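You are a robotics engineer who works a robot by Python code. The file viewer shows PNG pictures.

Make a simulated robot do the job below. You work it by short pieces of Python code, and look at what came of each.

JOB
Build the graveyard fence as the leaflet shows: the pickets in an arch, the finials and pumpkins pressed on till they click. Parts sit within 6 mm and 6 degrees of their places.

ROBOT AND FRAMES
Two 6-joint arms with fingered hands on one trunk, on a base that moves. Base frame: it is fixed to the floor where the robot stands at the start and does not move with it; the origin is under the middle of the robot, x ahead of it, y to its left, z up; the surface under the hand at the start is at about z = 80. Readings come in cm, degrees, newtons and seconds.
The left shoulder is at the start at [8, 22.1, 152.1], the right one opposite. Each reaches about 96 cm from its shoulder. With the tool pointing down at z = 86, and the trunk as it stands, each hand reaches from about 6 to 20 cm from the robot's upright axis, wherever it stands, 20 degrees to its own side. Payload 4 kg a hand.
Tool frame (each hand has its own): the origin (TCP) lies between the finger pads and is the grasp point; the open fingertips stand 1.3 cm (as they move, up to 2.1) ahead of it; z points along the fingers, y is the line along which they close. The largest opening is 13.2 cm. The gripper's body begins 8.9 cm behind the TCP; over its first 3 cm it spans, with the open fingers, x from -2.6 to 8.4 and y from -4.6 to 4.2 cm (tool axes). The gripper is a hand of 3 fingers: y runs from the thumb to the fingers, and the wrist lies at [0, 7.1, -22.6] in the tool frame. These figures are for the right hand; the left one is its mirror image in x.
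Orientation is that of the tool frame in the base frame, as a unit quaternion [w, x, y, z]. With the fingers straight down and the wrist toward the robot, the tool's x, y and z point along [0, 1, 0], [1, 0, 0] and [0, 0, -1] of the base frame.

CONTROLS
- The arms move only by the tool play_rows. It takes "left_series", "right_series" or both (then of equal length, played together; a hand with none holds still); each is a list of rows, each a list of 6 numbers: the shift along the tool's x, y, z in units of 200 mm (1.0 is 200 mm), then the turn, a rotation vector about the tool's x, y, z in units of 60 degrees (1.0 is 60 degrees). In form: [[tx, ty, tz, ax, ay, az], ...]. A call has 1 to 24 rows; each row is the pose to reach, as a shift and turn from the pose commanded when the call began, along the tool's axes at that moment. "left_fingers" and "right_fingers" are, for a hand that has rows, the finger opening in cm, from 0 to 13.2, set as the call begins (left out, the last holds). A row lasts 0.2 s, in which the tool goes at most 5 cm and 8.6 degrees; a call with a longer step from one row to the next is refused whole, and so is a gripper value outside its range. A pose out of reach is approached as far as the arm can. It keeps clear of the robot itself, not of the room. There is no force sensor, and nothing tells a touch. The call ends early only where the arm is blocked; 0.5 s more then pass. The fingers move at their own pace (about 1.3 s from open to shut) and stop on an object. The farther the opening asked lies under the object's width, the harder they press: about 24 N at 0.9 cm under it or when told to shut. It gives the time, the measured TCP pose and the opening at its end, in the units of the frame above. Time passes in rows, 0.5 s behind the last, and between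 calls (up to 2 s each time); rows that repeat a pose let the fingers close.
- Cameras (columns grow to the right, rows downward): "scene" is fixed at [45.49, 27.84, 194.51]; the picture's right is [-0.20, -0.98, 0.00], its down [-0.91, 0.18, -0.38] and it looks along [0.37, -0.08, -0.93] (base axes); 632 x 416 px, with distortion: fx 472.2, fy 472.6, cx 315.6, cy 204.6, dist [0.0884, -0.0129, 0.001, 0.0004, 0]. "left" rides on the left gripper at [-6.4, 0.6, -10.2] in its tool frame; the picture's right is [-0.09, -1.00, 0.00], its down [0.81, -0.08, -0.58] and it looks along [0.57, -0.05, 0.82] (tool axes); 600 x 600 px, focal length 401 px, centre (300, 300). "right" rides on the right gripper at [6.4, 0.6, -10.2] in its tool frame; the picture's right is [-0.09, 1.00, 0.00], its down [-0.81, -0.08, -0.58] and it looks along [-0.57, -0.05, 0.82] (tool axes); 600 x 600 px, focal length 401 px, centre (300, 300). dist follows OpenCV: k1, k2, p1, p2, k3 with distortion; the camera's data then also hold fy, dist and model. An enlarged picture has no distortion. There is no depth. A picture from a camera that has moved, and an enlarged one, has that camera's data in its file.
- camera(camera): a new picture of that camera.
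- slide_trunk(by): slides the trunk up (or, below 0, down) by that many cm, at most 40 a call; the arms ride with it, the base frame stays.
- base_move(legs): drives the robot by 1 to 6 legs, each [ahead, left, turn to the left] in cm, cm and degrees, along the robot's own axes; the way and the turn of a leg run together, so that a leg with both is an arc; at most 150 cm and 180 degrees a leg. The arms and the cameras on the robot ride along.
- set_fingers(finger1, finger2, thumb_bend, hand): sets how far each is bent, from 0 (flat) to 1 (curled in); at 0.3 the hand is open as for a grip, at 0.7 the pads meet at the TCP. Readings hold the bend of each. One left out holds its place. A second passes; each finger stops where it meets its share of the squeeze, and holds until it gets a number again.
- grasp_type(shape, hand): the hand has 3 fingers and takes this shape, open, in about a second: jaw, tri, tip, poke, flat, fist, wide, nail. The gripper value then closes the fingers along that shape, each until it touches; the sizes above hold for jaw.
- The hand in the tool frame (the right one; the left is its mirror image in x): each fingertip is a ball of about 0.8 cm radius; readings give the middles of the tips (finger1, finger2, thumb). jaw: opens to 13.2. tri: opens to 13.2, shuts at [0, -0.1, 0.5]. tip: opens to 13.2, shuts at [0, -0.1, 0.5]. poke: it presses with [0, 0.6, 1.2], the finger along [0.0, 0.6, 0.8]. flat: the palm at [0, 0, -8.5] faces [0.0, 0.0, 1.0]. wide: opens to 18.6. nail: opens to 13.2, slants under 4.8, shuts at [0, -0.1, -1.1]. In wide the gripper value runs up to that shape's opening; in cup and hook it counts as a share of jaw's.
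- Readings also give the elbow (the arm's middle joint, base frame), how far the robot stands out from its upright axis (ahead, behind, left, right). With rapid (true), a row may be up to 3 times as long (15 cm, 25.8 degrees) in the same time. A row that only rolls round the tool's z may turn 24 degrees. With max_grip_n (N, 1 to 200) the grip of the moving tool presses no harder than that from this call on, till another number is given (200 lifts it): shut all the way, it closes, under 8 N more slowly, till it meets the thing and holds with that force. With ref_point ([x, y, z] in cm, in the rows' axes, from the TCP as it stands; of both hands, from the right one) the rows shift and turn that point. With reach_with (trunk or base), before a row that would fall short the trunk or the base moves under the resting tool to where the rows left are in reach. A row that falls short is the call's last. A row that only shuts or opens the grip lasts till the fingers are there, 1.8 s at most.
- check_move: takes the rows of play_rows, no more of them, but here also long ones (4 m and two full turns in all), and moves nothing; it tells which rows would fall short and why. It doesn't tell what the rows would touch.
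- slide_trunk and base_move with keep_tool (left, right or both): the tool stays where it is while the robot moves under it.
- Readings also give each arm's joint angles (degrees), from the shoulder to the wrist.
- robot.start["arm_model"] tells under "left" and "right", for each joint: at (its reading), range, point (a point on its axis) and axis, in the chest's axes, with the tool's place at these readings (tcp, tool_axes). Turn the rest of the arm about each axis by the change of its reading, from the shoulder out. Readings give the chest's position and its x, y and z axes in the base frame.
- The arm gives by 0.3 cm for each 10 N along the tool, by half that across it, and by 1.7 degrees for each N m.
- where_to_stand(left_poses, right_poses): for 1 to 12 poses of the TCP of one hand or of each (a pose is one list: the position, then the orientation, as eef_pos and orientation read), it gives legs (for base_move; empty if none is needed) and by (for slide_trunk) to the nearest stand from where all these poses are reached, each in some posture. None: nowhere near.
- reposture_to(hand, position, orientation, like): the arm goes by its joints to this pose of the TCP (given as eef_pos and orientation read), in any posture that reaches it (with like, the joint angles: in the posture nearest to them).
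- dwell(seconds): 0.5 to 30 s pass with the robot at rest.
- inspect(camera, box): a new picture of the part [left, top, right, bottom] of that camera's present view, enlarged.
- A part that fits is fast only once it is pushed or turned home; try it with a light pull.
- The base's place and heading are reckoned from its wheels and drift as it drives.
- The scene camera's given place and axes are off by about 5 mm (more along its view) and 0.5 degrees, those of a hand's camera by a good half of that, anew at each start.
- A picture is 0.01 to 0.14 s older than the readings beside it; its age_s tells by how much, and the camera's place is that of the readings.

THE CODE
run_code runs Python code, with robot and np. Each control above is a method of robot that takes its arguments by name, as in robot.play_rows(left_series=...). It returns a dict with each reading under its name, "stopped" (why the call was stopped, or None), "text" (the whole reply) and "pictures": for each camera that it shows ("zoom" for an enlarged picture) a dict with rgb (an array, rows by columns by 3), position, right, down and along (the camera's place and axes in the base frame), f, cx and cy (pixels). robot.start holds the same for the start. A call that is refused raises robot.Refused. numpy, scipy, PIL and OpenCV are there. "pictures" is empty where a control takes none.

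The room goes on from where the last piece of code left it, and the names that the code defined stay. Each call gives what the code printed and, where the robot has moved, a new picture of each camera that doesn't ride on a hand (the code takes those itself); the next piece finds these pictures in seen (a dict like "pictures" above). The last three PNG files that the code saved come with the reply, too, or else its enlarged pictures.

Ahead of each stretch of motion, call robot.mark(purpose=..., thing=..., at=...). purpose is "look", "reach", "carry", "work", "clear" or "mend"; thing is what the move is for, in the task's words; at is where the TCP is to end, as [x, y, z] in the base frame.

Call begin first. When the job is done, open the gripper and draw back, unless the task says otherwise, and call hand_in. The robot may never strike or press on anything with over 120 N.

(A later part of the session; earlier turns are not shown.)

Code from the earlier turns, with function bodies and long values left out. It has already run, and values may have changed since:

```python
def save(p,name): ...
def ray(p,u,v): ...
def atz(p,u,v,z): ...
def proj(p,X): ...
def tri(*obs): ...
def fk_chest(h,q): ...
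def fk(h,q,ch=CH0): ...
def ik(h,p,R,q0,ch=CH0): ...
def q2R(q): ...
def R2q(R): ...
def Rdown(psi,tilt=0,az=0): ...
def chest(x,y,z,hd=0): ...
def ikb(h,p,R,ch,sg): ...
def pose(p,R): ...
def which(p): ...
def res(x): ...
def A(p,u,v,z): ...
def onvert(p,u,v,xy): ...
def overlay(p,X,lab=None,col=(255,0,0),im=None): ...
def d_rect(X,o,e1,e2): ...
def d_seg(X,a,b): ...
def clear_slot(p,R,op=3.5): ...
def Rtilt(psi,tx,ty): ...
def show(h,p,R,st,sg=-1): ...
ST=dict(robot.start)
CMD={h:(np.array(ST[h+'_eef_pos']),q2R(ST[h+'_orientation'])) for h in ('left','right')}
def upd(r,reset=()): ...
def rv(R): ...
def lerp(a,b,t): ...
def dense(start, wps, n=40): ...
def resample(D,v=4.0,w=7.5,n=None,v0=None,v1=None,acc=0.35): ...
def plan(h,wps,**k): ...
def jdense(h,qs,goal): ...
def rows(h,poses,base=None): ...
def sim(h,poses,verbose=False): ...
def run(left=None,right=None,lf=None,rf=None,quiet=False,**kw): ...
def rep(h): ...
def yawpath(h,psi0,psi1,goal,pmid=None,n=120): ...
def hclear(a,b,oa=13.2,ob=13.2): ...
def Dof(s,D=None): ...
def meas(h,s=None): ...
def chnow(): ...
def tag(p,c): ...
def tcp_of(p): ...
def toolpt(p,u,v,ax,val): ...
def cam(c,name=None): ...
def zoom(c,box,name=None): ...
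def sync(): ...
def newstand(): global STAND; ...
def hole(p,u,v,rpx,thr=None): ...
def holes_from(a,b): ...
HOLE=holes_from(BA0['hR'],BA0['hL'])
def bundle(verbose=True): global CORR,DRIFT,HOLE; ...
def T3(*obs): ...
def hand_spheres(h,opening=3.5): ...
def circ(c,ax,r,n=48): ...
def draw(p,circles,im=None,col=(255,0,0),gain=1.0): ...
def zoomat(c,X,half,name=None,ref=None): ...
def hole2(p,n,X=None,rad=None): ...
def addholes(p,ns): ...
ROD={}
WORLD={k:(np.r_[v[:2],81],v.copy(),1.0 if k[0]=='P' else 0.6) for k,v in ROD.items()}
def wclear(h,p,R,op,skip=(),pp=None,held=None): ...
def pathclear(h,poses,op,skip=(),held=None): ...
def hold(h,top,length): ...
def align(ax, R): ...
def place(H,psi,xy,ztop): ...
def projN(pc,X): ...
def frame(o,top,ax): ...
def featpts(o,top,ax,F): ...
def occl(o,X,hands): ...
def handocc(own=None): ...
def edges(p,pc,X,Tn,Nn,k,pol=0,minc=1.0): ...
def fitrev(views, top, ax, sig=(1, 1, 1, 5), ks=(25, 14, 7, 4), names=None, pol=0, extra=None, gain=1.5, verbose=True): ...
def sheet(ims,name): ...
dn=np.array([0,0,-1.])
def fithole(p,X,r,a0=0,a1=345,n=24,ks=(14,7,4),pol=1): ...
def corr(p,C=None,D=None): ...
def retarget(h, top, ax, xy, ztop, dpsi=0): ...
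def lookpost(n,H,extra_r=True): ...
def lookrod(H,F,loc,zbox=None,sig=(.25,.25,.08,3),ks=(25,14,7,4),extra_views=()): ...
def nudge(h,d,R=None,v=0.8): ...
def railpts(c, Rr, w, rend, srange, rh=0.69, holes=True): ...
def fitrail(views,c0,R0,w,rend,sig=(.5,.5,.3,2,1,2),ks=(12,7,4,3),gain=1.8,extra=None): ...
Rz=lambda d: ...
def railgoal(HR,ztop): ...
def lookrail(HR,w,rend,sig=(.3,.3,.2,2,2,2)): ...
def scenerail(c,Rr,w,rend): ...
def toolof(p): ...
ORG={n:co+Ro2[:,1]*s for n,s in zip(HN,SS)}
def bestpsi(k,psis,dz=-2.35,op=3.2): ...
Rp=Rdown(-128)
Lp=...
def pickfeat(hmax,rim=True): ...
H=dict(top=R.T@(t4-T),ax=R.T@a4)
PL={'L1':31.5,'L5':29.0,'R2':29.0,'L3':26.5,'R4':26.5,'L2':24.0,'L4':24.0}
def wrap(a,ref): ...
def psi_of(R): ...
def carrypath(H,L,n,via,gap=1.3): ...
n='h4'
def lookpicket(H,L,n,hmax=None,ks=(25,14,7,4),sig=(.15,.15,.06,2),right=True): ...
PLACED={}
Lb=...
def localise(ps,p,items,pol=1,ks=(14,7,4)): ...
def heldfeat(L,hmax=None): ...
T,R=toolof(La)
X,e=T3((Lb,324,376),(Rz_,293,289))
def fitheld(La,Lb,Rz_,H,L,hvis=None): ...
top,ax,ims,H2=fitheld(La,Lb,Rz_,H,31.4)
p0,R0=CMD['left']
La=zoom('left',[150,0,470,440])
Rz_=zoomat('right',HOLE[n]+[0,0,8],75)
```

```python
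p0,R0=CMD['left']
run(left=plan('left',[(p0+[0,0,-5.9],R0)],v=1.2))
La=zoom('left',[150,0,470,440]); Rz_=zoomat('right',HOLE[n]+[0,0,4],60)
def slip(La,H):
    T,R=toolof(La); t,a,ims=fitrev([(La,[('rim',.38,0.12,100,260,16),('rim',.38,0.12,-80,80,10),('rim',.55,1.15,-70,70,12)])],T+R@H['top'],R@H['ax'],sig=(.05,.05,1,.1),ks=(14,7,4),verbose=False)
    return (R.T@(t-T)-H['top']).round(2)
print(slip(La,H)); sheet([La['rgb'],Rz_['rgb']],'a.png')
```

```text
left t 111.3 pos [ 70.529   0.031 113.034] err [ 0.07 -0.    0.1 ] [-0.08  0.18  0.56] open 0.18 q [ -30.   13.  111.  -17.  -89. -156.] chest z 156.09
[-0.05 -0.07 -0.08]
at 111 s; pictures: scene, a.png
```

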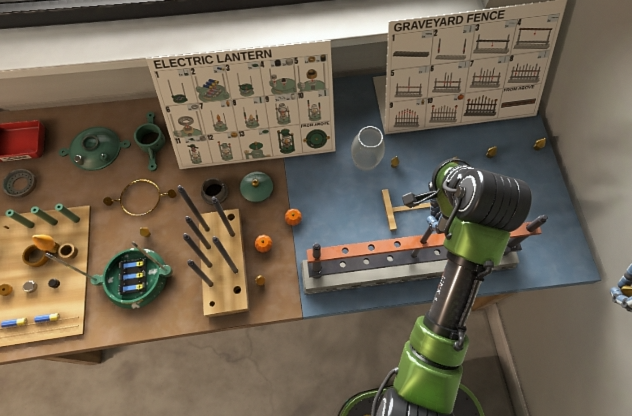

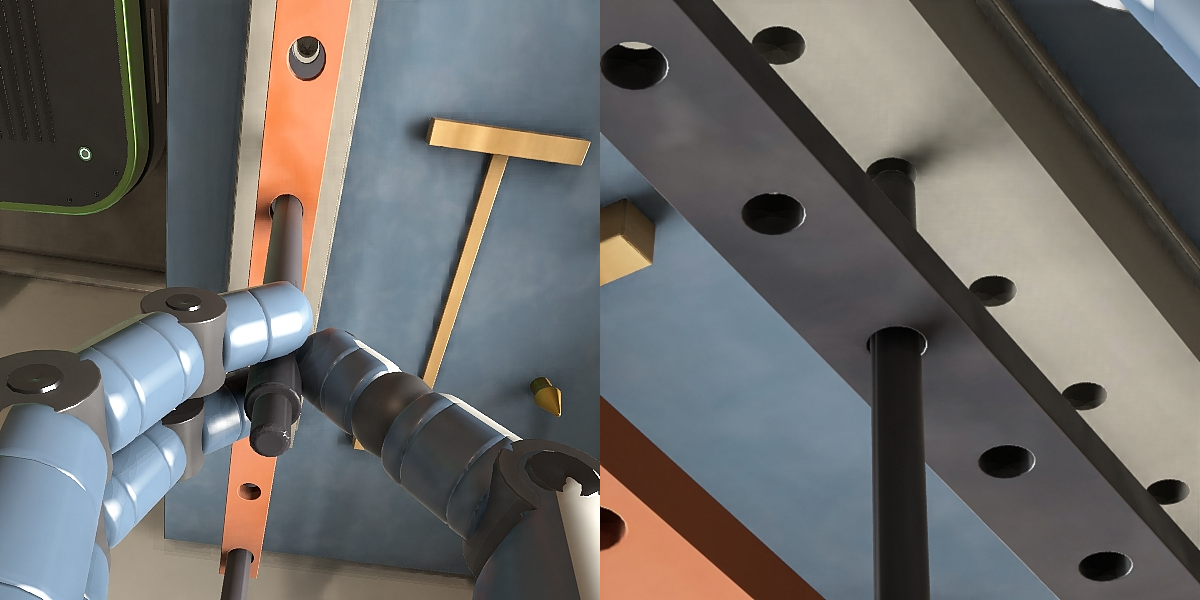

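```python
p0,R0=CMD['left']
run(left=plan('left',[(p0+[0,0,-3.5],R0)],v=1.0))
La=zoom('left',[150,0,470,440]); Rz_=zoomat('right',HOLE[n]+[0,0,4],60)
s=slip(La,H); T,R=toolof(La); print(s,T+R@(H['top']+s)); sheet([La['rgb'],Rz_['rgb']],'a.png')
```

```text
left t 112.9 pos [ 70.599   0.081 109.584] err [0.14 0.05 0.15] [-0.16  0.1   0.57] open 0.24 q [ -30.   10.  107.  -17.  -84. -154.] chest z 156.04
[-0.05 -0.04 -0.13] [ 70.354   0.173 112.229]
at 113 s; pictures: scene, a.png
```

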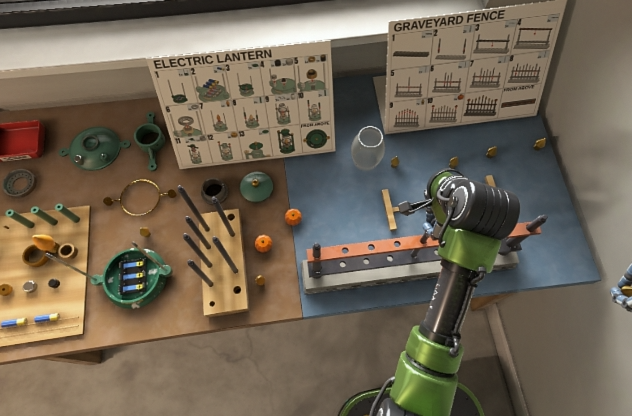

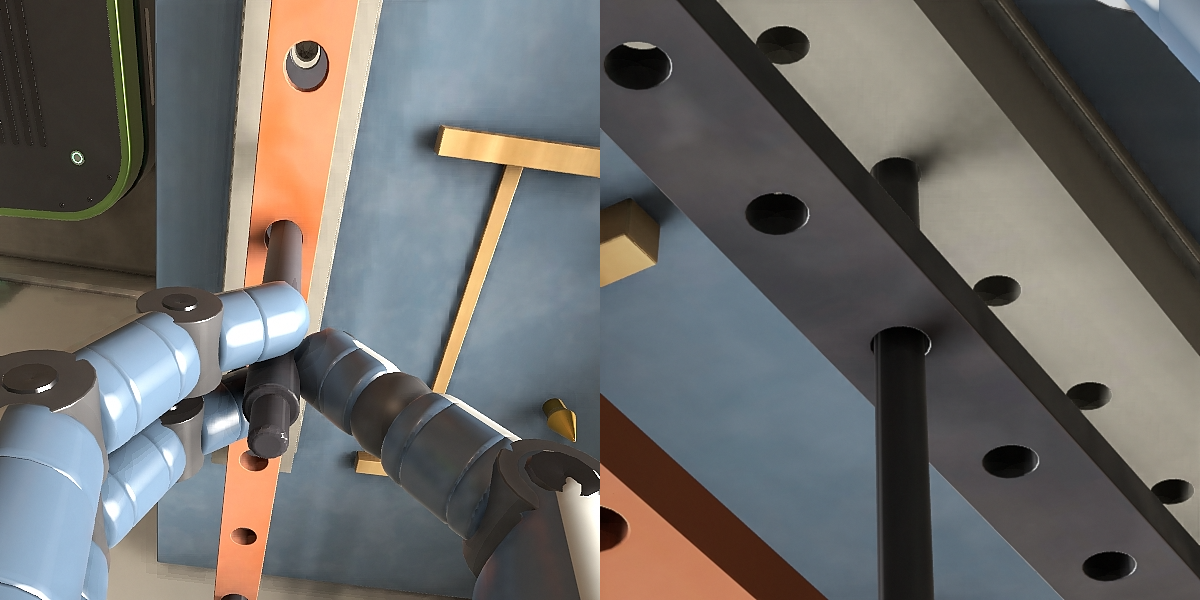

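```python
def release_rod(n,ztop,what):
    robot.mark(purpose='clear',thing=what,at=[float(HOLE[n][0]),float(HOLE[n][1]),ztop+2.5])
    run(left=[CMD['left']],lf=3.2,quiet=True); sync()
    PLACED[n]=ztop; WORLD['pk'+n]=(np.r_[HOLE[n][:2],84],np.r_[HOLE[n][:2],ztop-.45],0.6)
def goto_rod(k,psi,via,what,rise=5.0):
    global Lp,Rp
    p0,R0=CMD['left']; Rp=Rdown(psi); pre=ROD[k]+[0,0,2.3]-0.25*Rp[:,1]; ps0=psi_of(R0); ps1=wrap(psi,ps0)
    pl=plan('left',[(p0+[0,0,rise],R0,1.3)]+[((x,y,z),Rdown(ps0+(ps1-ps0)*f),r) for x,y,z,f,r in via]+[(pre,Rp)],v=4.2,v0=(1.8,3),v1=(1.2,1.5))
    e,cl=pathclear('left',pl,3.2)
    if not(e<0.1 and cl>0.55): print('NOT PLAYED'); return None
    robot.mark(purpose='reach',thing=what,at=[float(x) for x in ROD[k]-[0,0,2.35]])
    run(left=pl); Lp=zoom('left',[170,40,450,320])
    top,ax,ims=fitrev([(Lp,pickfeat(ROD[k][2]-83.93))],ROD[k],dn,sig=(.4,.4,.03,.3),ks=(20,12,7,4)); T,R=toolof(Lp); print('top',top,ax,'in tool',R.T@(top-T)); sheet(ims,'a.png')
    return top,ax,T,R
release_rod('h4',112.2,'tallest picket')
bestpsi('R2',(-140,-130,-120)); 
k='R2'; out=goto_rod(k,-135,[(75,14,115,.3,5),(75,34,113.5,.85,5)],'second-tallest picket')
```

```text
R2 -140 [  19.   14.   98.  -14.  -74. -160.] 0.0 2.3 L3 [  19.   18.  106.  -13.  -86. -163.] 0.0 8.0 L3
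R2 -130 [  17.   15.   96.  -21.  -77. -149.] 0.0 1.9 L3 [  17.   19.  105.  -20.  -89. -154.] 0.0 7.9 L3
R2 -120 [  16.   16.   95.  -27.  -81. -139.] 0.0 1.6 L3 [  16.   20.  103.  -26.  -92. -145.] 0.0 7.9 L3
left 16 rows; maxerr 0.0 min [ -30.   11.  102.  -17.  -91. -159.] max [  18.   17.  114.  -16.  -82. -155.] maxstep 5.0
  clearance 0.8 ('pkh4', 0)
left t 118.8 pos [ 76.497  41.349 111.724] err [ 0.23 -0.07  0.01] [-0.24 -0.27 -0.38] open 3.39 q [  18.   16.  103.  -16.  -82. -157.] chest z 156.15
fit [(99, 0.67)] shift [ 0.11 -0.07  0.01 -0.14 -0.06]
top [ 76.206  41.166 109.416] [-0.002  0.001 -1.   ] in tool [-0.093  0.501  2.35 ]
at 119 s; pictures: scene, a.png
```

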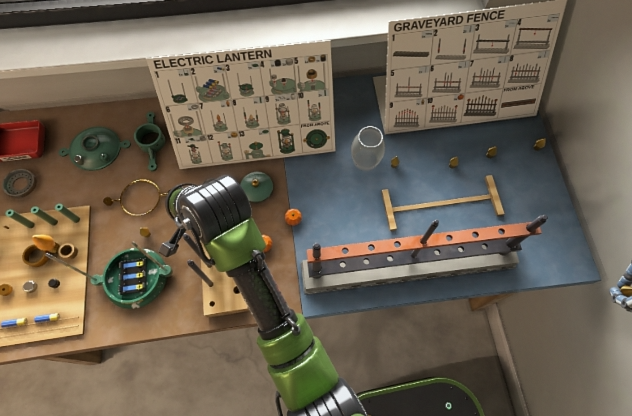

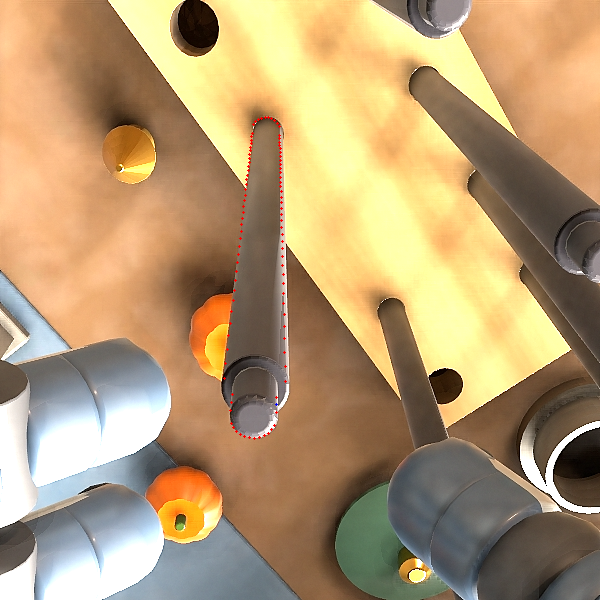

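```python
def grab_rod(k,out):
    top,ax,T,R=out; hm=ROD[k][2]-83.93
    d=top+ax*2.35-0.25*R[:,1]-T; p0,R0=CMD['left']
    run(left=plan('left',[(p0+[d[0],d[1],-1.5],R0,1),(p0+d,R0)],v=1.8),quiet=True)
    Lg0=zoom('left',[170,60,450,440]); t2,a2,ims=fitrev([(Lg0,pickfeat(hm))],top,ax,sig=(.3,.3,.03,.3),ks=(14,7,4)); T,R=toolof(Lg0); it=R.T@(t2-T); print('in tool',it)
    if abs(it[0])>0.22: run(left=nudge('left',R[:,0]*it[0]),quiet=True); print('nudged')
    run(left=[CMD['left']],lf=0,max_grip_n=6,quiet=True); print(ST['left_fingertips'],ST['left_opening'])
    Lg=zoom('left',[170,60,450,440]); t3,a3,ims2=fitrev([(Lg,pickfeat(hm))],t2,a2,sig=(.3,.3,.03,1),ks=(20,12,7,4)); T,R=toolof(Lg)
    H=dict(top=R.T@(t3-T),ax=R.T@a3); print(H); sheet(ims+ims2,'c.png'); return H
def carry_rod(k,n,H,via,what):
    global La,Lb,Rz_
    L=PL[k]; WORLD.pop(k,None); p0,R0=CMD['left']
    Hs=dict(top=H['top'],ax=np.array([0,-0.025,1])/np.hypot(.025,1))
    pl=plan('left',[(p0+[0,0,5.5],R0,1.2)]+carrypath(Hs,L,n,via,gap=1.2),v=3.6,v0=(1.5,3),v1=(1.0,1),acc=0.25)
    e,cl=pathclear('left',pl,0.3,held=(Hs['top'],Hs['top']+Hs['ax']*(L-.55),.55))
    if not(e<0.1 and cl>0.6): print('NOT PLAYED'); return None
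    robot.mark(purpose='carry',thing=what,at=[float(HOLE[n][0]),float(HOLE[n][1]),float(ROD[k][2]+.2-2.35)])
    run(left=pl); print(ST['left_fingertips']); hoverlook(n); return Hs
def hoverlook(n):
    global La,Lb,Rz_
    La=zoom('left',[150,0,470,440]); Lb=zoomat('left',ORG[n]+[0,0,1],60); Rz_=zoomat('right',ORG[n]+[0,0,1],45)
    sheet([La['rgb'],Lb['rgb'],Rz_['rgb']],'a.png')
PL={k_:v-0.2 for k_,v in PL.items()}
H=grab_rod(k,out); n='h5'
if abs(H['top'][0])<0.3 and 0<H['top'][1]<0.7:
    H=carry_rod(k,n,H,[(78,27,96,.4,6),(76,12,101.2,.9,4)],'second-tallest picket to the hole left of the middle')
```

```text
fit [(100, 0.5)] shift [-0.01  0.09  0.    0.15  0.08]
in tool [-0.175  0.192 -2.45 ]
[[-1.24, 0.9, 0.49], [1.24, 0.69, 0.53], [0.0, -1.44, 0.41]] 0.59
fit [(91, 0.44)] shift [ 0.16 -0.11  0.01 -0.41 -0.24]
{'top': array([ 0.016,  0.164, -2.433]), 'ax': array([-0.016,  0.003,  1.   ])}
left 19 rows; maxerr 0.0 min [ -25.   14.   98.  -18. -111. -166.] max [  18.   27.  123.  -14.  -76. -154.] maxstep 4.0
  clearance 1.19 ('orange', 18)
left t 126.9 pos [ 70.583   5.541 127.134] err [-0.02  0.03 -0.21] [ 0.04 -0.3   0.02] open 0.5 q [ -25.   23.  124.  -18. -111. -164.] chest z 156.01
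[[-1.2, 0.68, 0.43], [1.19, 0.68, 0.41], [-0.02, -1.28, 0.41]]
at 127 s; pictures: scene, c.png, a.png
```

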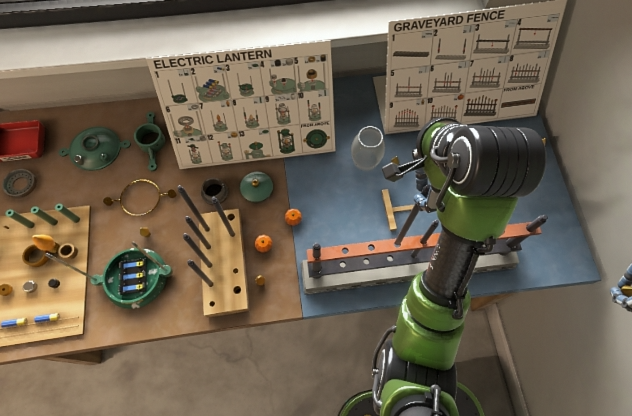

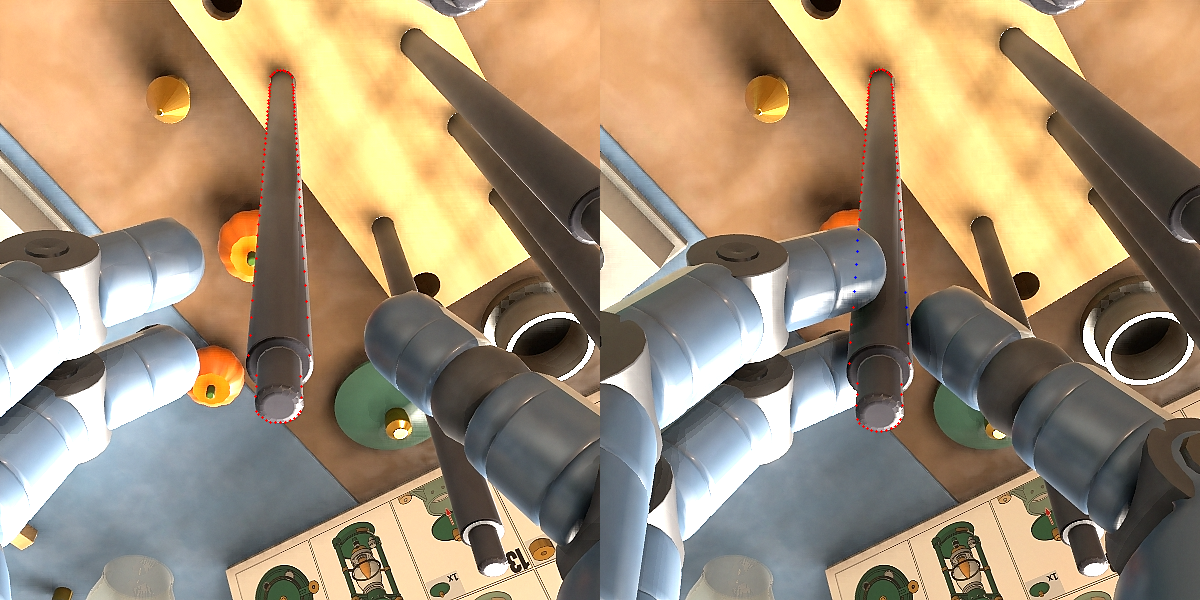

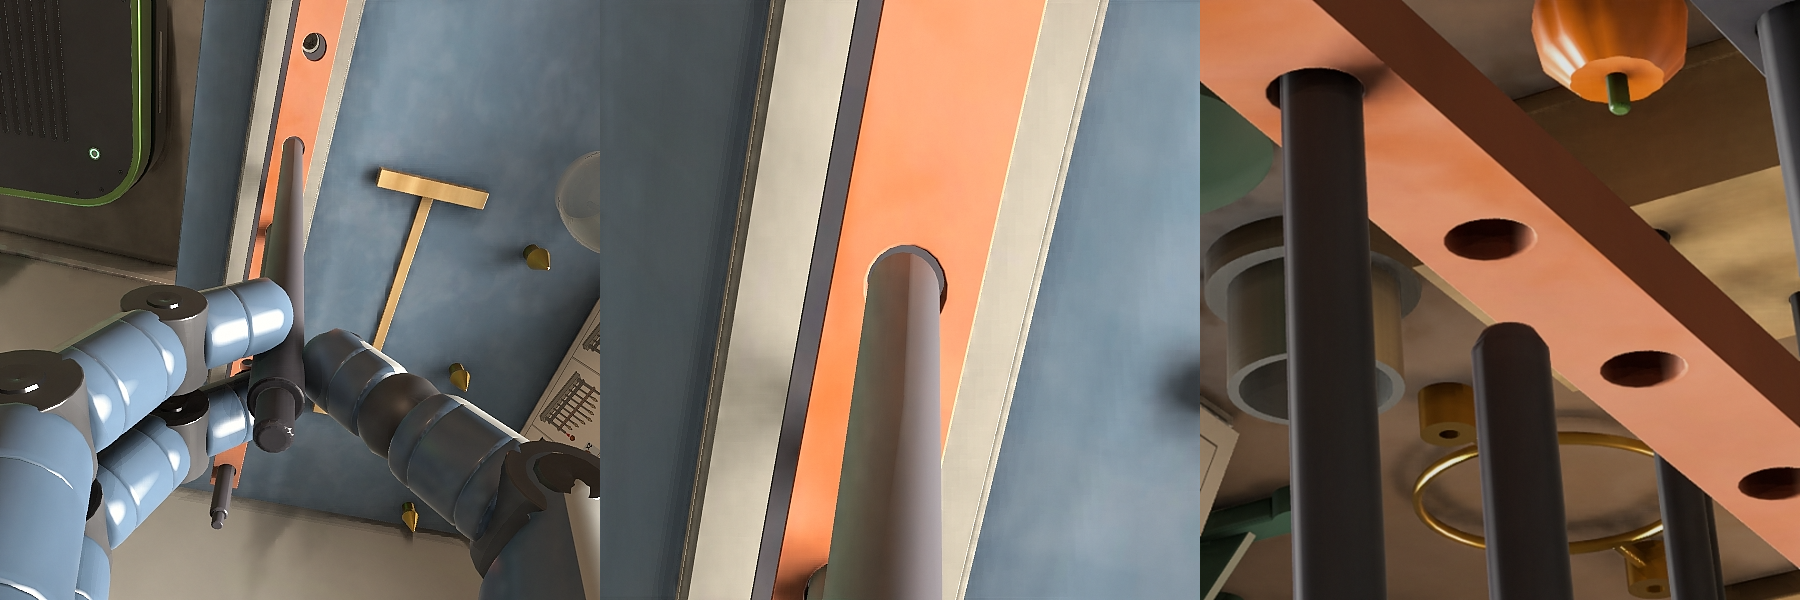

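```python
def endfix(n,H,L,lpx,rpx,rholes,arc=(-70,70)):
    localise([La,Lb],Lb,[(ORG[n],.695,*arc)],ks=(16,8,4)); localise([Rz_],Rz_,[(ORG[m],.695,0,345) for m in rholes],ks=(20,10,5))
    T,R=toolof(La)
    if rpx is not None: X,e=T3((Lb,*lpx),(Rz_,*rpx))
    else: X,e=A(Lb,*lpx,(T+R@H['top'])[2]-L),None
    s=slip(La,H); top=T+R@(H['top']+s); ax=(X-top)/np.linalg.norm(X-top)
    print('end',(X-ORG[n]).round(2),e,'top',(top-ORG[n]).round(2),'len',np.linalg.norm(X-top).round(2),'slip',s)
    return top,X,ax,T,R
def insert(n,fix,zend,v=2.2,dry=False):
    top,X,ax,T,R=fix
    # turn about the hand so that the rod stands upright over the hole, then lower
    R2=align(R.T@ax,R); b=R.T@(X-T); T2=np.r_[ORG[n][:2],99.78+0.35]-R2@b
    p0,R0=CMD['left']; dR=R2@R.T; pa=p0+(T2-T); Ra=dR@R0
    print('shift',(T2-T).round(2),'turn',np.degrees(rv(dR)).round(2))
    if zend is None: pl=plan('left',[(pa,Ra)],v=0.8,w=1.5)
    else: pl=plan('left',[(pa,Ra),(pa+[0,0,zend-100.13],Ra)],v=v,w=1.5,v0=(0.7,np.linalg.norm(T2-T)+1.2),v1=(1.2,4))
    run(left=pl); print(ST['left_fingertips'])
    return dict(top=R.T@(top-T),ax=R.T@ax)
fix=endfix(n,H,PL[k],(304,287),(310,334),['h5','h6'])
```

```text
holes [(array([0.13, 0.01]), 24, 0.23)]
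holes [(array([0.21, 0.12]), 24, 0.3), (array([0.24, 0.17]), 24, 0.37)]
end [-0.08  0.24  1.28] [0.02, 0.02] top [-0.23  0.05 29.99] len 28.71 slip [-0.01  0.18  0.03]
at 127 s; pictures: none, as the robot has not moved
```

```python
def midlook(n,H,L):
    global La,Rz_
    La=zoom('left',[150,0,470,440]); Rz_=zoomat('right',HOLE[n]+[0,0,9],80); s=slip(La,H); T,R=toolof(La); top=T+R@(H['top']+s)
    print('slip',s,'top',(top-ORG[n]).round(2),'bottom z',round(top[2]-L,2)); sheet([La['rgb'],Rz_['rgb']],'a.png'); return top,s
H=insert(n,fix,95.0); top,s=midlook(n,H,PL[k])
```

```text
shift [ 0.22 -0.06 -0.93] turn [-0.37  0.3   0.  ]
left t 128.9 pos [ 70.724   5.411 121.184] err [-0.1  -0.04 -0.1 ] [-0.16 -0.38 -0.29] open 0.5 q [ -24.   17.  121.  -16. -102. -162.] chest z 156.01
[[-1.2, 0.68, 0.43], [1.19, 0.68, 0.41], [-0.02, -1.28, 0.41]]
slip [-0.02  0.   -0.04] top [ 0.02 -0.04 23.98] bottom z 94.96
at 129 s; pictures: scene, a.png
```

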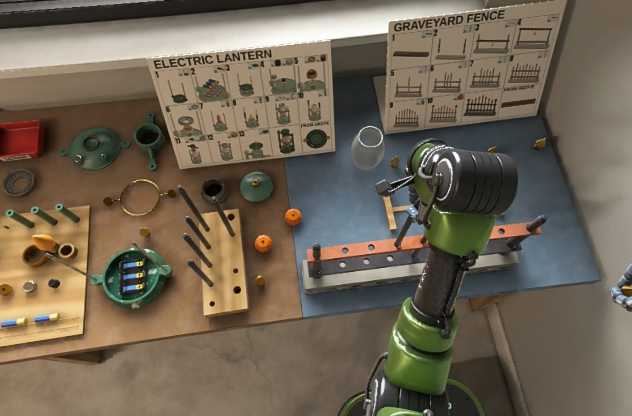

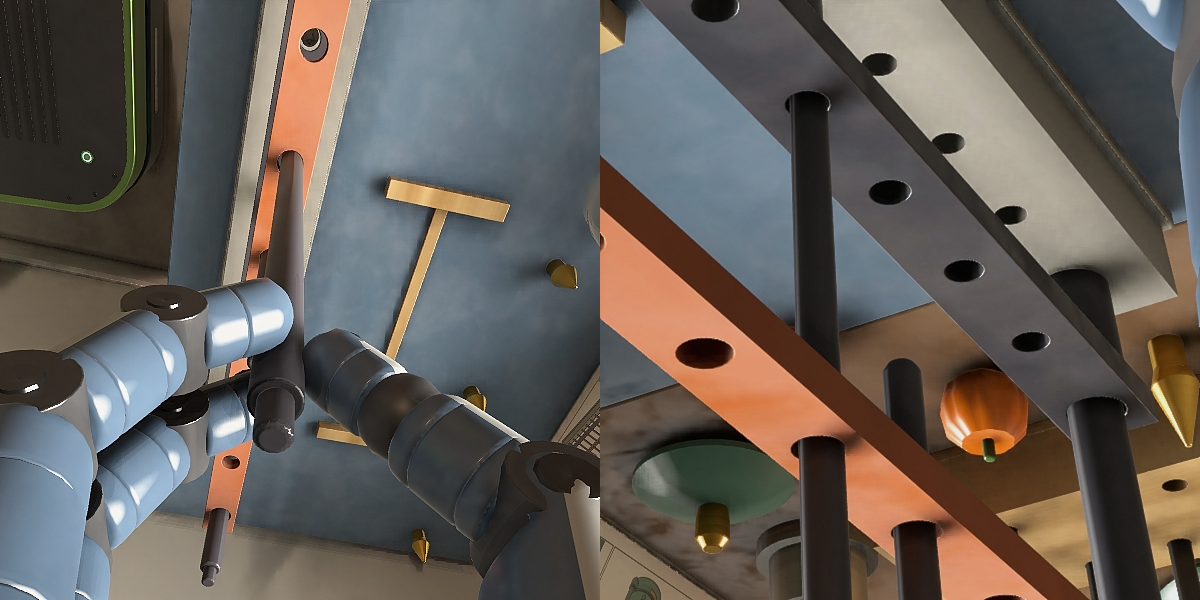

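```python
def seat(n,H,L,top,zb=80.8):
    global La,Rz_
    p0,R0=CMD['left']; dz=top[2]-L-zb
    run(left=plan('left',[(p0+[0,0,-dz],R0)],v=1.5,v1=(0.9,4)))
    La=zoom('left',[150,0,470,440]); Rz_=zoomat('right',HOLE[n]+[0,0,4],60); s=slip(La,H); T,R=toolof(La); t=T+R@(H['top']+s)
    print('slip',s,'top',t.round(2),ST['left_fingertips']); sheet([La['rgb'],Rz_['rgb']],'a.png'); return t,s
t,s=seat(n,H,PL[k],top)
```

```text
left t 131.8 pos [ 70.874   5.362 107.134] err [ 0.05 -0.09  0.01] [-0.08 -0.29 -0.3 ] open 0.49 q [ -24.    6.  109.  -16.  -80. -155.] chest z 156.01
slip [-0.02 -0.01 -0.04] top [ 70.8    5.38 109.52] [[-1.2, 0.68, 0.43], [1.19, 0.68, 0.41], [0.12, -1.27, 0.35]]
at 132 s; pictures: scene, a.png
```

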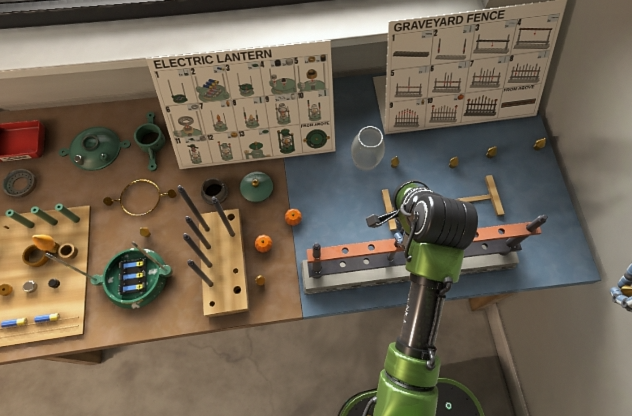

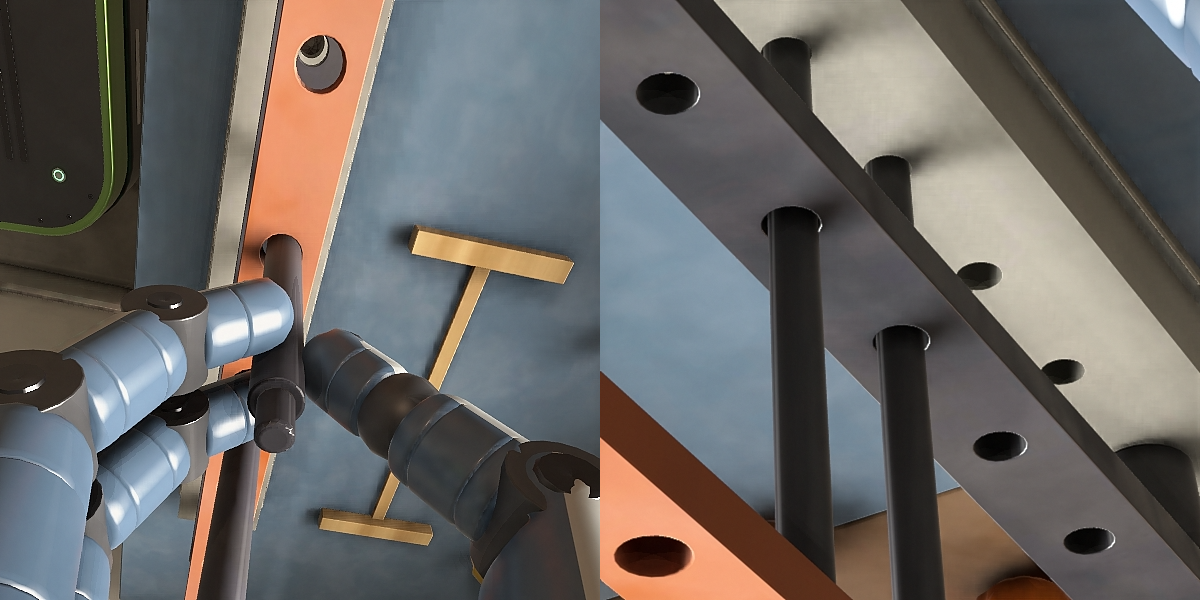

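```python
release_rod('h5',109.65,'second-tallest picket')
bestpsi('L5',(-140,-130,-120,-110,-100))
k='L5'; out=goto_rod(k,-135,[(84,30,112.5,.7,8)],'other second-tallest picket')
```

```text
L5 -140 [  20.   35.   65.  -14.  -63. -158.] 0.0 1.8 R4 [  20.   37.   75.  -13.  -75. -161.] 0.0 7.9 R4
L5 -130 [  19.   36.   64.  -21.  -65. -146.] 0.0 1.8 R4 [  19.   38.   73.  -20.  -77. -150.] 0.0 7.9 R4
L5 -120 [  18.   37.   61.  -28.  -69. -135.] 0.0 2.0 R4 [  18.   39.   71.  -26.  -80. -140.] 0.0 8.0 R4
L5 -110 [  17.   39.   58.  -32.  -73. -124.] 0.0 2.0 R4 [  17.   41.   68.  -31.  -84. -131.] 0.0 8.0 R4
L5 -100 [  17.   41.   54.  -36.  -77. -114.] 0.0 1.8 R4 [  17.   43.   65.  -35.  -88. -122.] 0.0 7.9 R4
left 17 rows; maxerr 0.0 min [ -24.    7.   70.  -17.  -87. -158.] max [  20.   37.  112.  -16.  -70. -154.] maxstep 5.0
  clearance 0.8 ('pkh5', 0)
left t 137.4 pos [ 87.871  46.962 111.884] err [-0.13  0.17  0.  ] [-0.12  0.3  -0.02] open 3.23 q [  20.   36.   72.  -17.  -72. -155.] chest z 155.98
fit [(99, 0.43)] shift [-0.07 -0.02  0.01  0.07  0.04]
top [ 87.751  46.592 109.585] [ 0.001 -0.001 -1.   ] in tool [0.16  0.294 2.295]
at 137 s; pictures: scene, a.png
```

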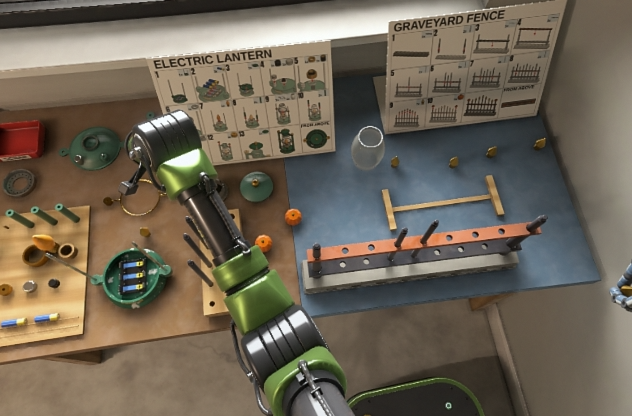

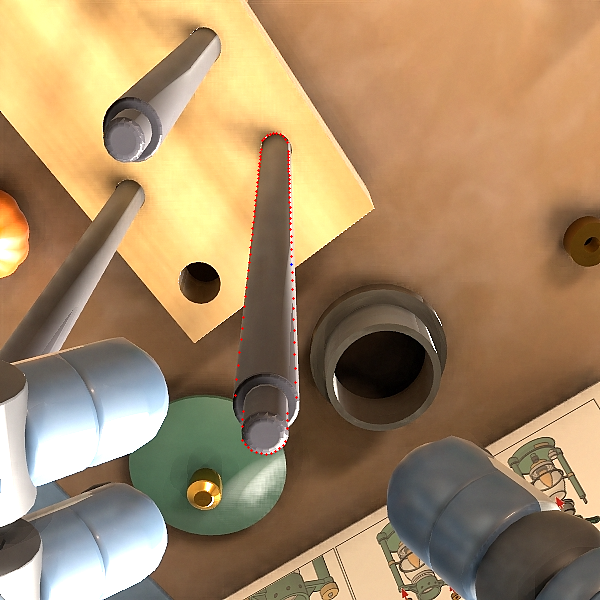

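```python
H=grab_rod(k,out); n='h3'
if abs(H['top'][0])<0.3 and -0.1<H['top'][1]<0.7:
    H=carry_rod(k,n,H,[(89.5,38,88,.1,4),(81,18,98,.55,8),(75.5,0,101.2,.92,4)],'other second-tallest picket to the hole right of the middle')
```

```text
fit [(99, 0.48)] shift [0.03 0.08 0.   0.24 0.24]
in tool [-0.205  0.2   -2.432]
[[-1.2, 0.77, 0.46], [1.24, 0.81, 0.55], [0.0, -0.94, 0.38]] 0.07
fit [(88, 0.4)] shift [-0.25 -0.23  0.    0.6  -0.49]
{'top': array([-0.226,  0.553, -2.472]), 'ax': array([ 0.009, -0.02 ,  1.   ])}
left 24 rows; maxerr 0.0 min [ -37.   29.   65.  -21. -108. -162.] max [  19.   37.  113.  -16.  -65. -152.] maxstep 6.0
  clearance 1.2 ('orange', 23)
left t 146.4 pos [ 70.335  -5.69  127.254] err [ 0.13  0.05 -0.04] [0.29 0.34 0.45] open 0.0 q [ -37.   29.  113.  -21. -108. -160.] chest z 156.02
[[-1.2, 0.77, 0.46], [1.16, 0.84, 0.64], [0.01, -0.85, 0.42]]
at 146 s; pictures: scene, c.png, a.png
```

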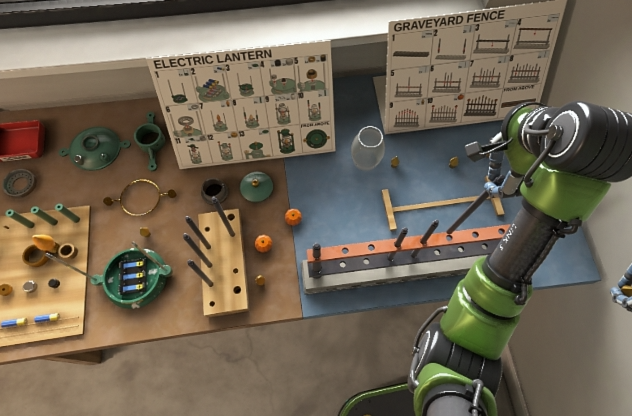

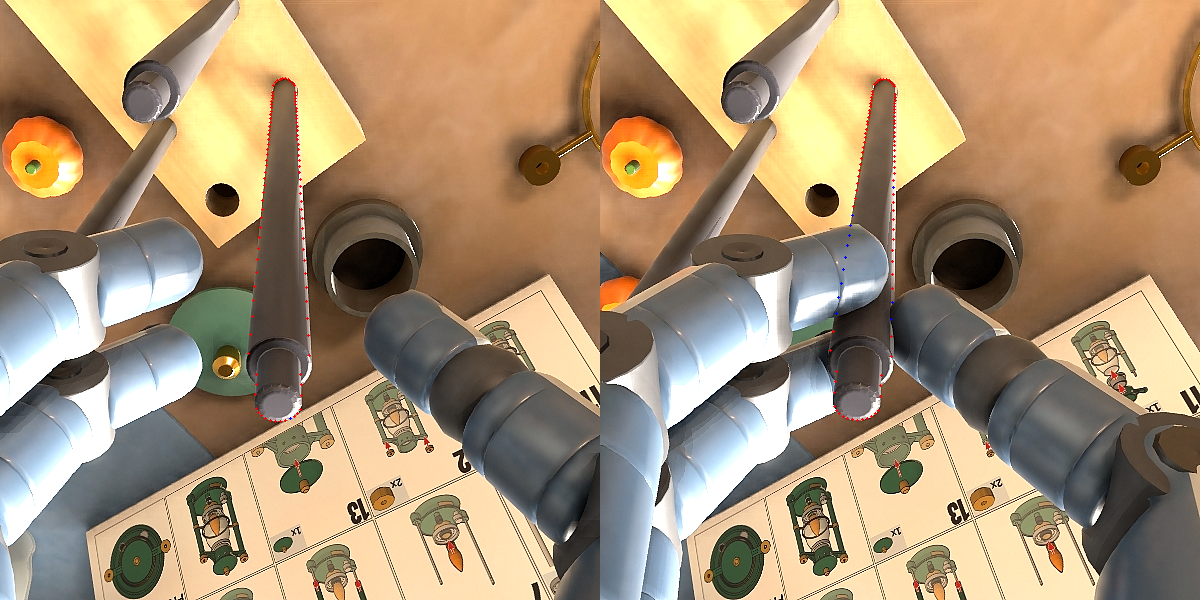

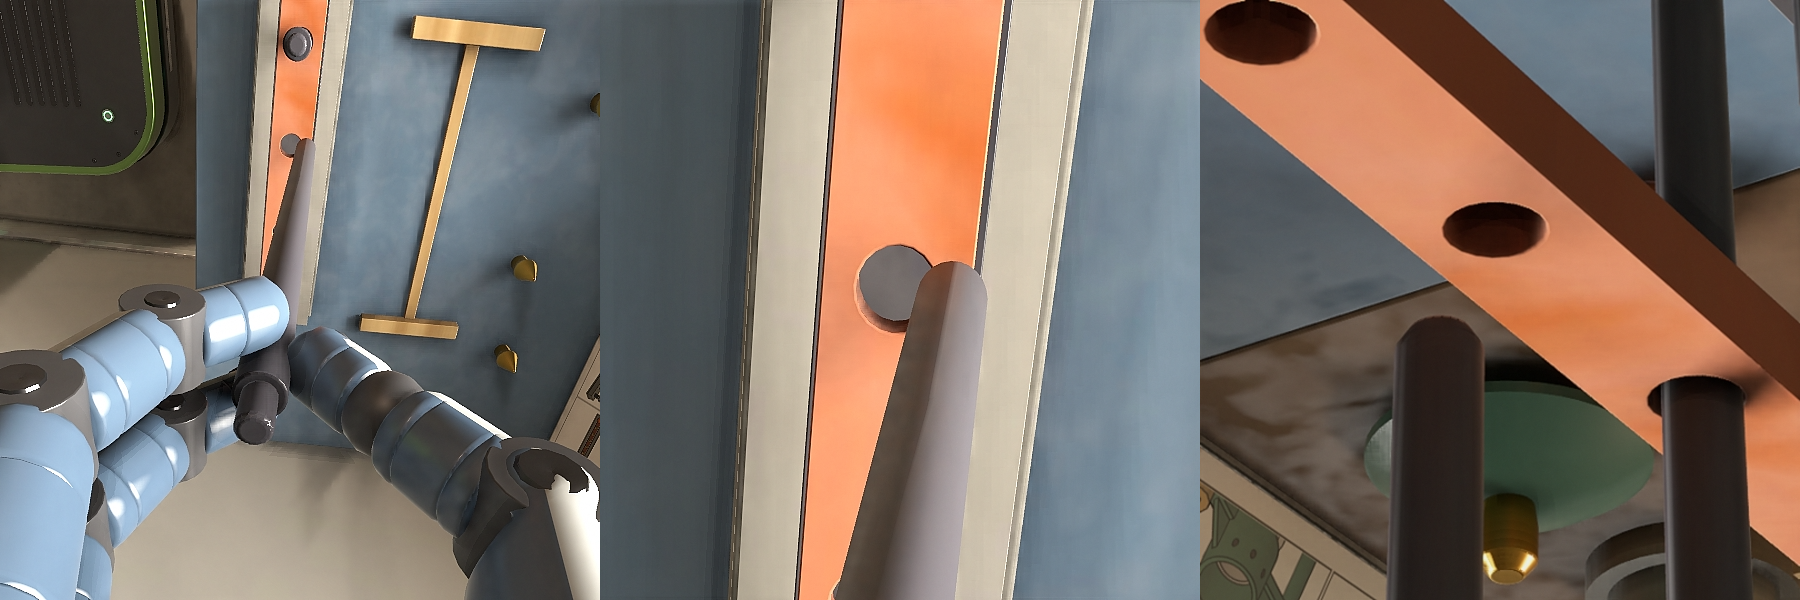

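```python
fix=endfix(n,H,PL[k],(352,296),(240,330),['h3'],arc=(-100,100))
H=insert(n,fix,None); hoverlook(n)
```

```text
holes [(array([-0.07,  0.02]), 18, 0.22)]
holes [(array([0.17, 0.04]), 24, 0.3)]
end [0.94 0.09 1.04] [0.0, 0.0] top [ 0.02  0.01 29.95] len 28.92 slip [-0.02  0.14 -0.04]
shift [-0.1  -0.02 -0.7 ] turn [-0.14  1.83  0.  ]
left t 147.4 pos [ 70.115  -5.661 126.504] err [ 0.01  0.1  -0.1 ] [ 0.32 -0.03  0.29] open 0.0 q [ -37.   29.  113.  -20. -108. -159.] chest z 156.02
[[-1.2, 0.77, 0.46], [1.16, 0.84, 0.64], [0.01, -0.85, 0.42]]
at 147 s; pictures: scene, a.png
```

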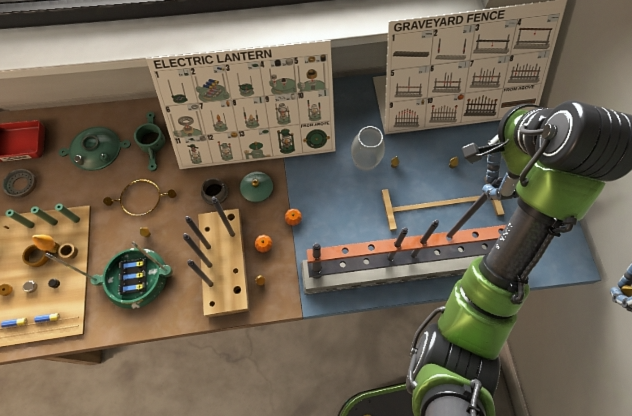

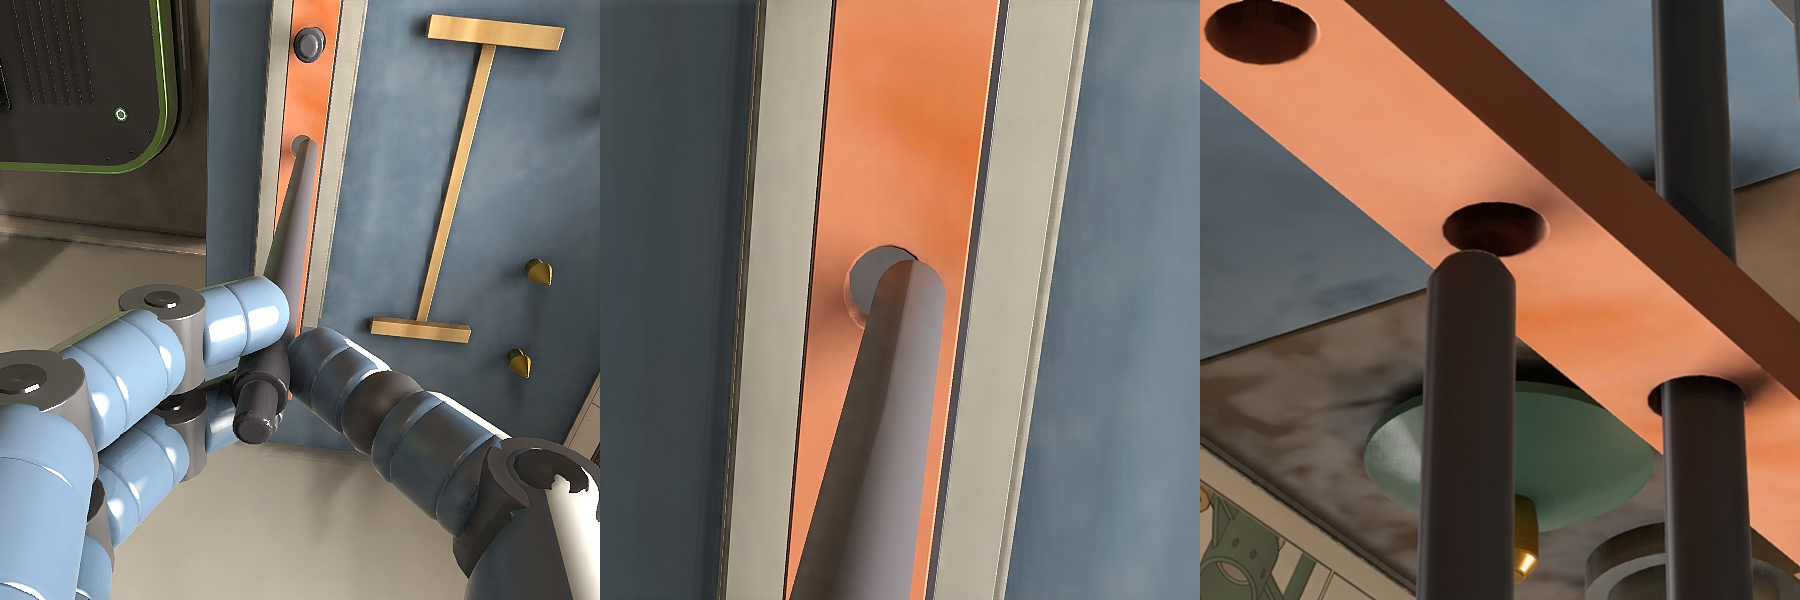

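```python
fix=endfix(n,H,PL[k],(311,296),(272,264),['h3'],arc=(-100,60))
def insert2(n,fix,zend):
    top,X,ax,T,R=fix; p0,R0=CMD['left']; d1=ORG[n]-X; d2=ORG[n]-top
    w=[(p0+[d1[0],d1[1],min(0,d1[2]+0.3)],R0),(p0+[d1[0],d1[1],d1[2]-1.5],R0),(p0+[d2[0],d2[1],zend-X[2]],R0)]
    run(left=plan('left',w,v=1.6,v0=(0.6,np.linalg.norm(d1)+1.0))); print(ST['left_fingertips'])
    return dict(top=R.T@(top-T),ax=R.T@ax)
H=insert2(n,fix,95.0); top,s=midlook(n,H,PL[k])
```

```text
holes [(array([-0.19, -0.02]), 23, 0.32)]
holes [(array([0.17, 0.03]), 23, 0.48)]
end [ 0.38 -0.01  0.37] [0.02, 0.02] top [ 0.01  0.11 29.32] len 28.95 slip [-0.04  0.05 -0.01]
left t 149.3 pos [ 70.077  -5.952 121.464] err [-0.02 -0.09  0.01] [0.41 0.21 0.29] open 0.0 q [ -37.   24.  110.  -20. -102. -156.] chest z 156.02
[[-1.2, 0.77, 0.46], [1.16, 0.84, 0.64], [0.01, -0.85, 0.42]]
slip [-0.01 -0.01 -0.05] top [-0.14 -0.14 24.26] bottom z 95.24
at 149 s; pictures: scene, a.png
```

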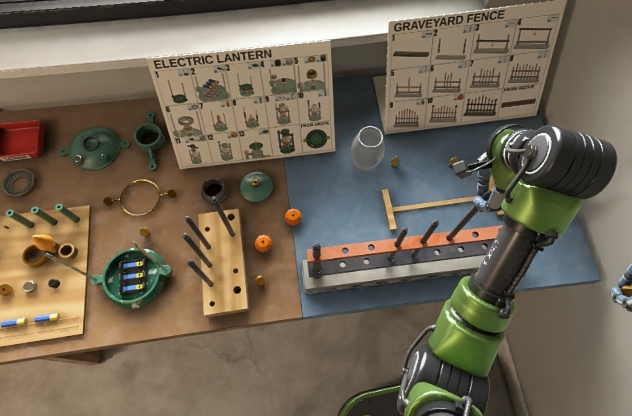

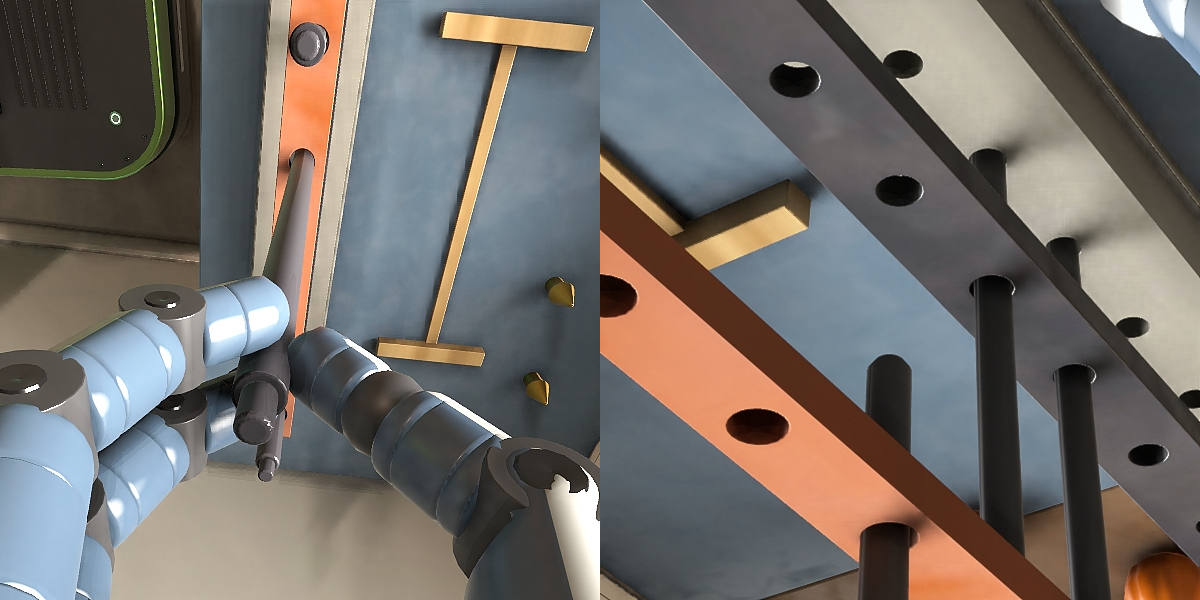

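```python
p0,R0=CMD['left']
run(left=plan('left',[(p0+[0.2,0.08,-3],R0,1),(p0+[0.2,0.08,-9.5],R0)],v=1.5,v1=(1.0,4)))
top,s=midlook(n,H,PL[k])
```

```text
left t 151.8 pos [ 70.456  -5.77  111.794] err [ 0.16  0.02 -0.16] [0.41 0.21 0.29] open 0.0 q [ -36.   17.  103.  -19.  -88. -152.] chest z 156.02
slip [-0.02 -0.04 -0.07] top [ 0.14  0.07 14.78] bottom z 85.76
at 152 s; pictures: scene, a.png
```

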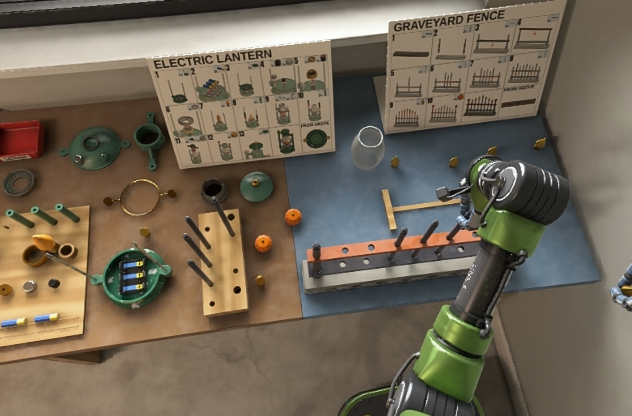

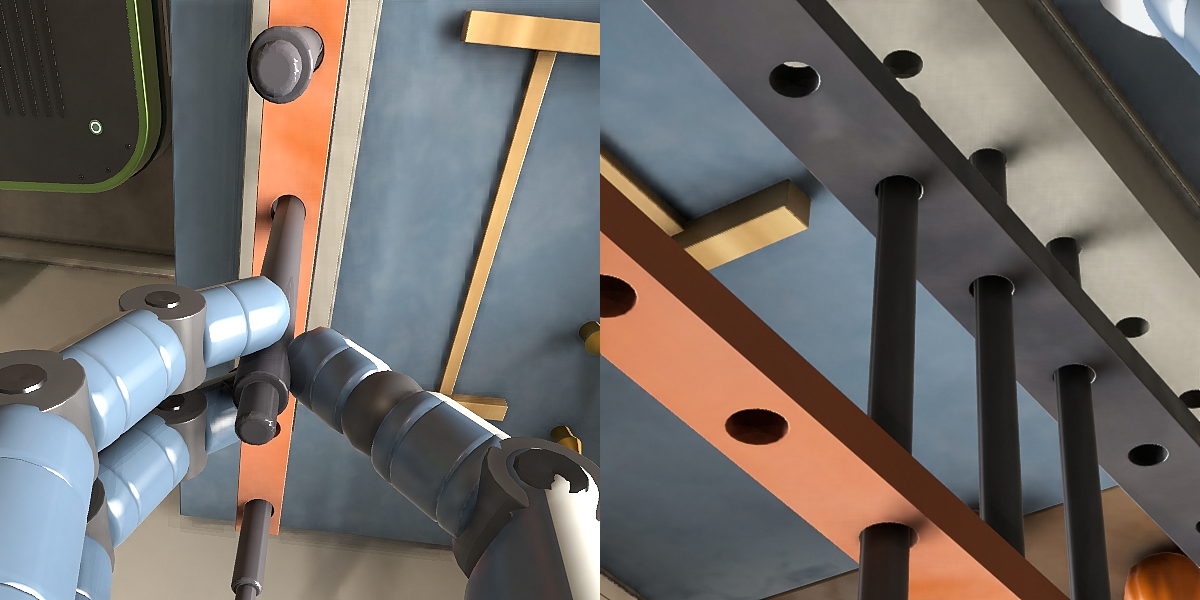

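```python
t,s=seat(n,H,PL[k],top,zb=80.78); import shutil; shutil.copy('a.png','b.png')
if abs(s[2])<0.4 and abs(t[2]-109.6)<0.35:
    release_rod('h3',109.65,'other second-tallest picket')
    bestpsi('R4',(-140,-130,-120))
    k='R4'; out=goto_rod(k,-135,[(79,3,113,.25,5),(84,30,111,.8,8)],'third-tallest picket')
```

```text
left t 153.5 pos [ 70.466  -5.81  107.274] err [ 0.17 -0.02  0.3 ] [0.25 0.06 0.45] open 0.0 q [ -36.   14.   98.  -19.  -81. -150.] chest z 155.99
slip [-0.01 -0.03 -0.13] top [ 69.82  -5.31 109.99] [[-1.2, 0.77, 0.46], [1.16, 0.78, 0.56], [0.01, -0.85, 0.42]]
at 154 s; pictures: scene, a.png, b.png
```

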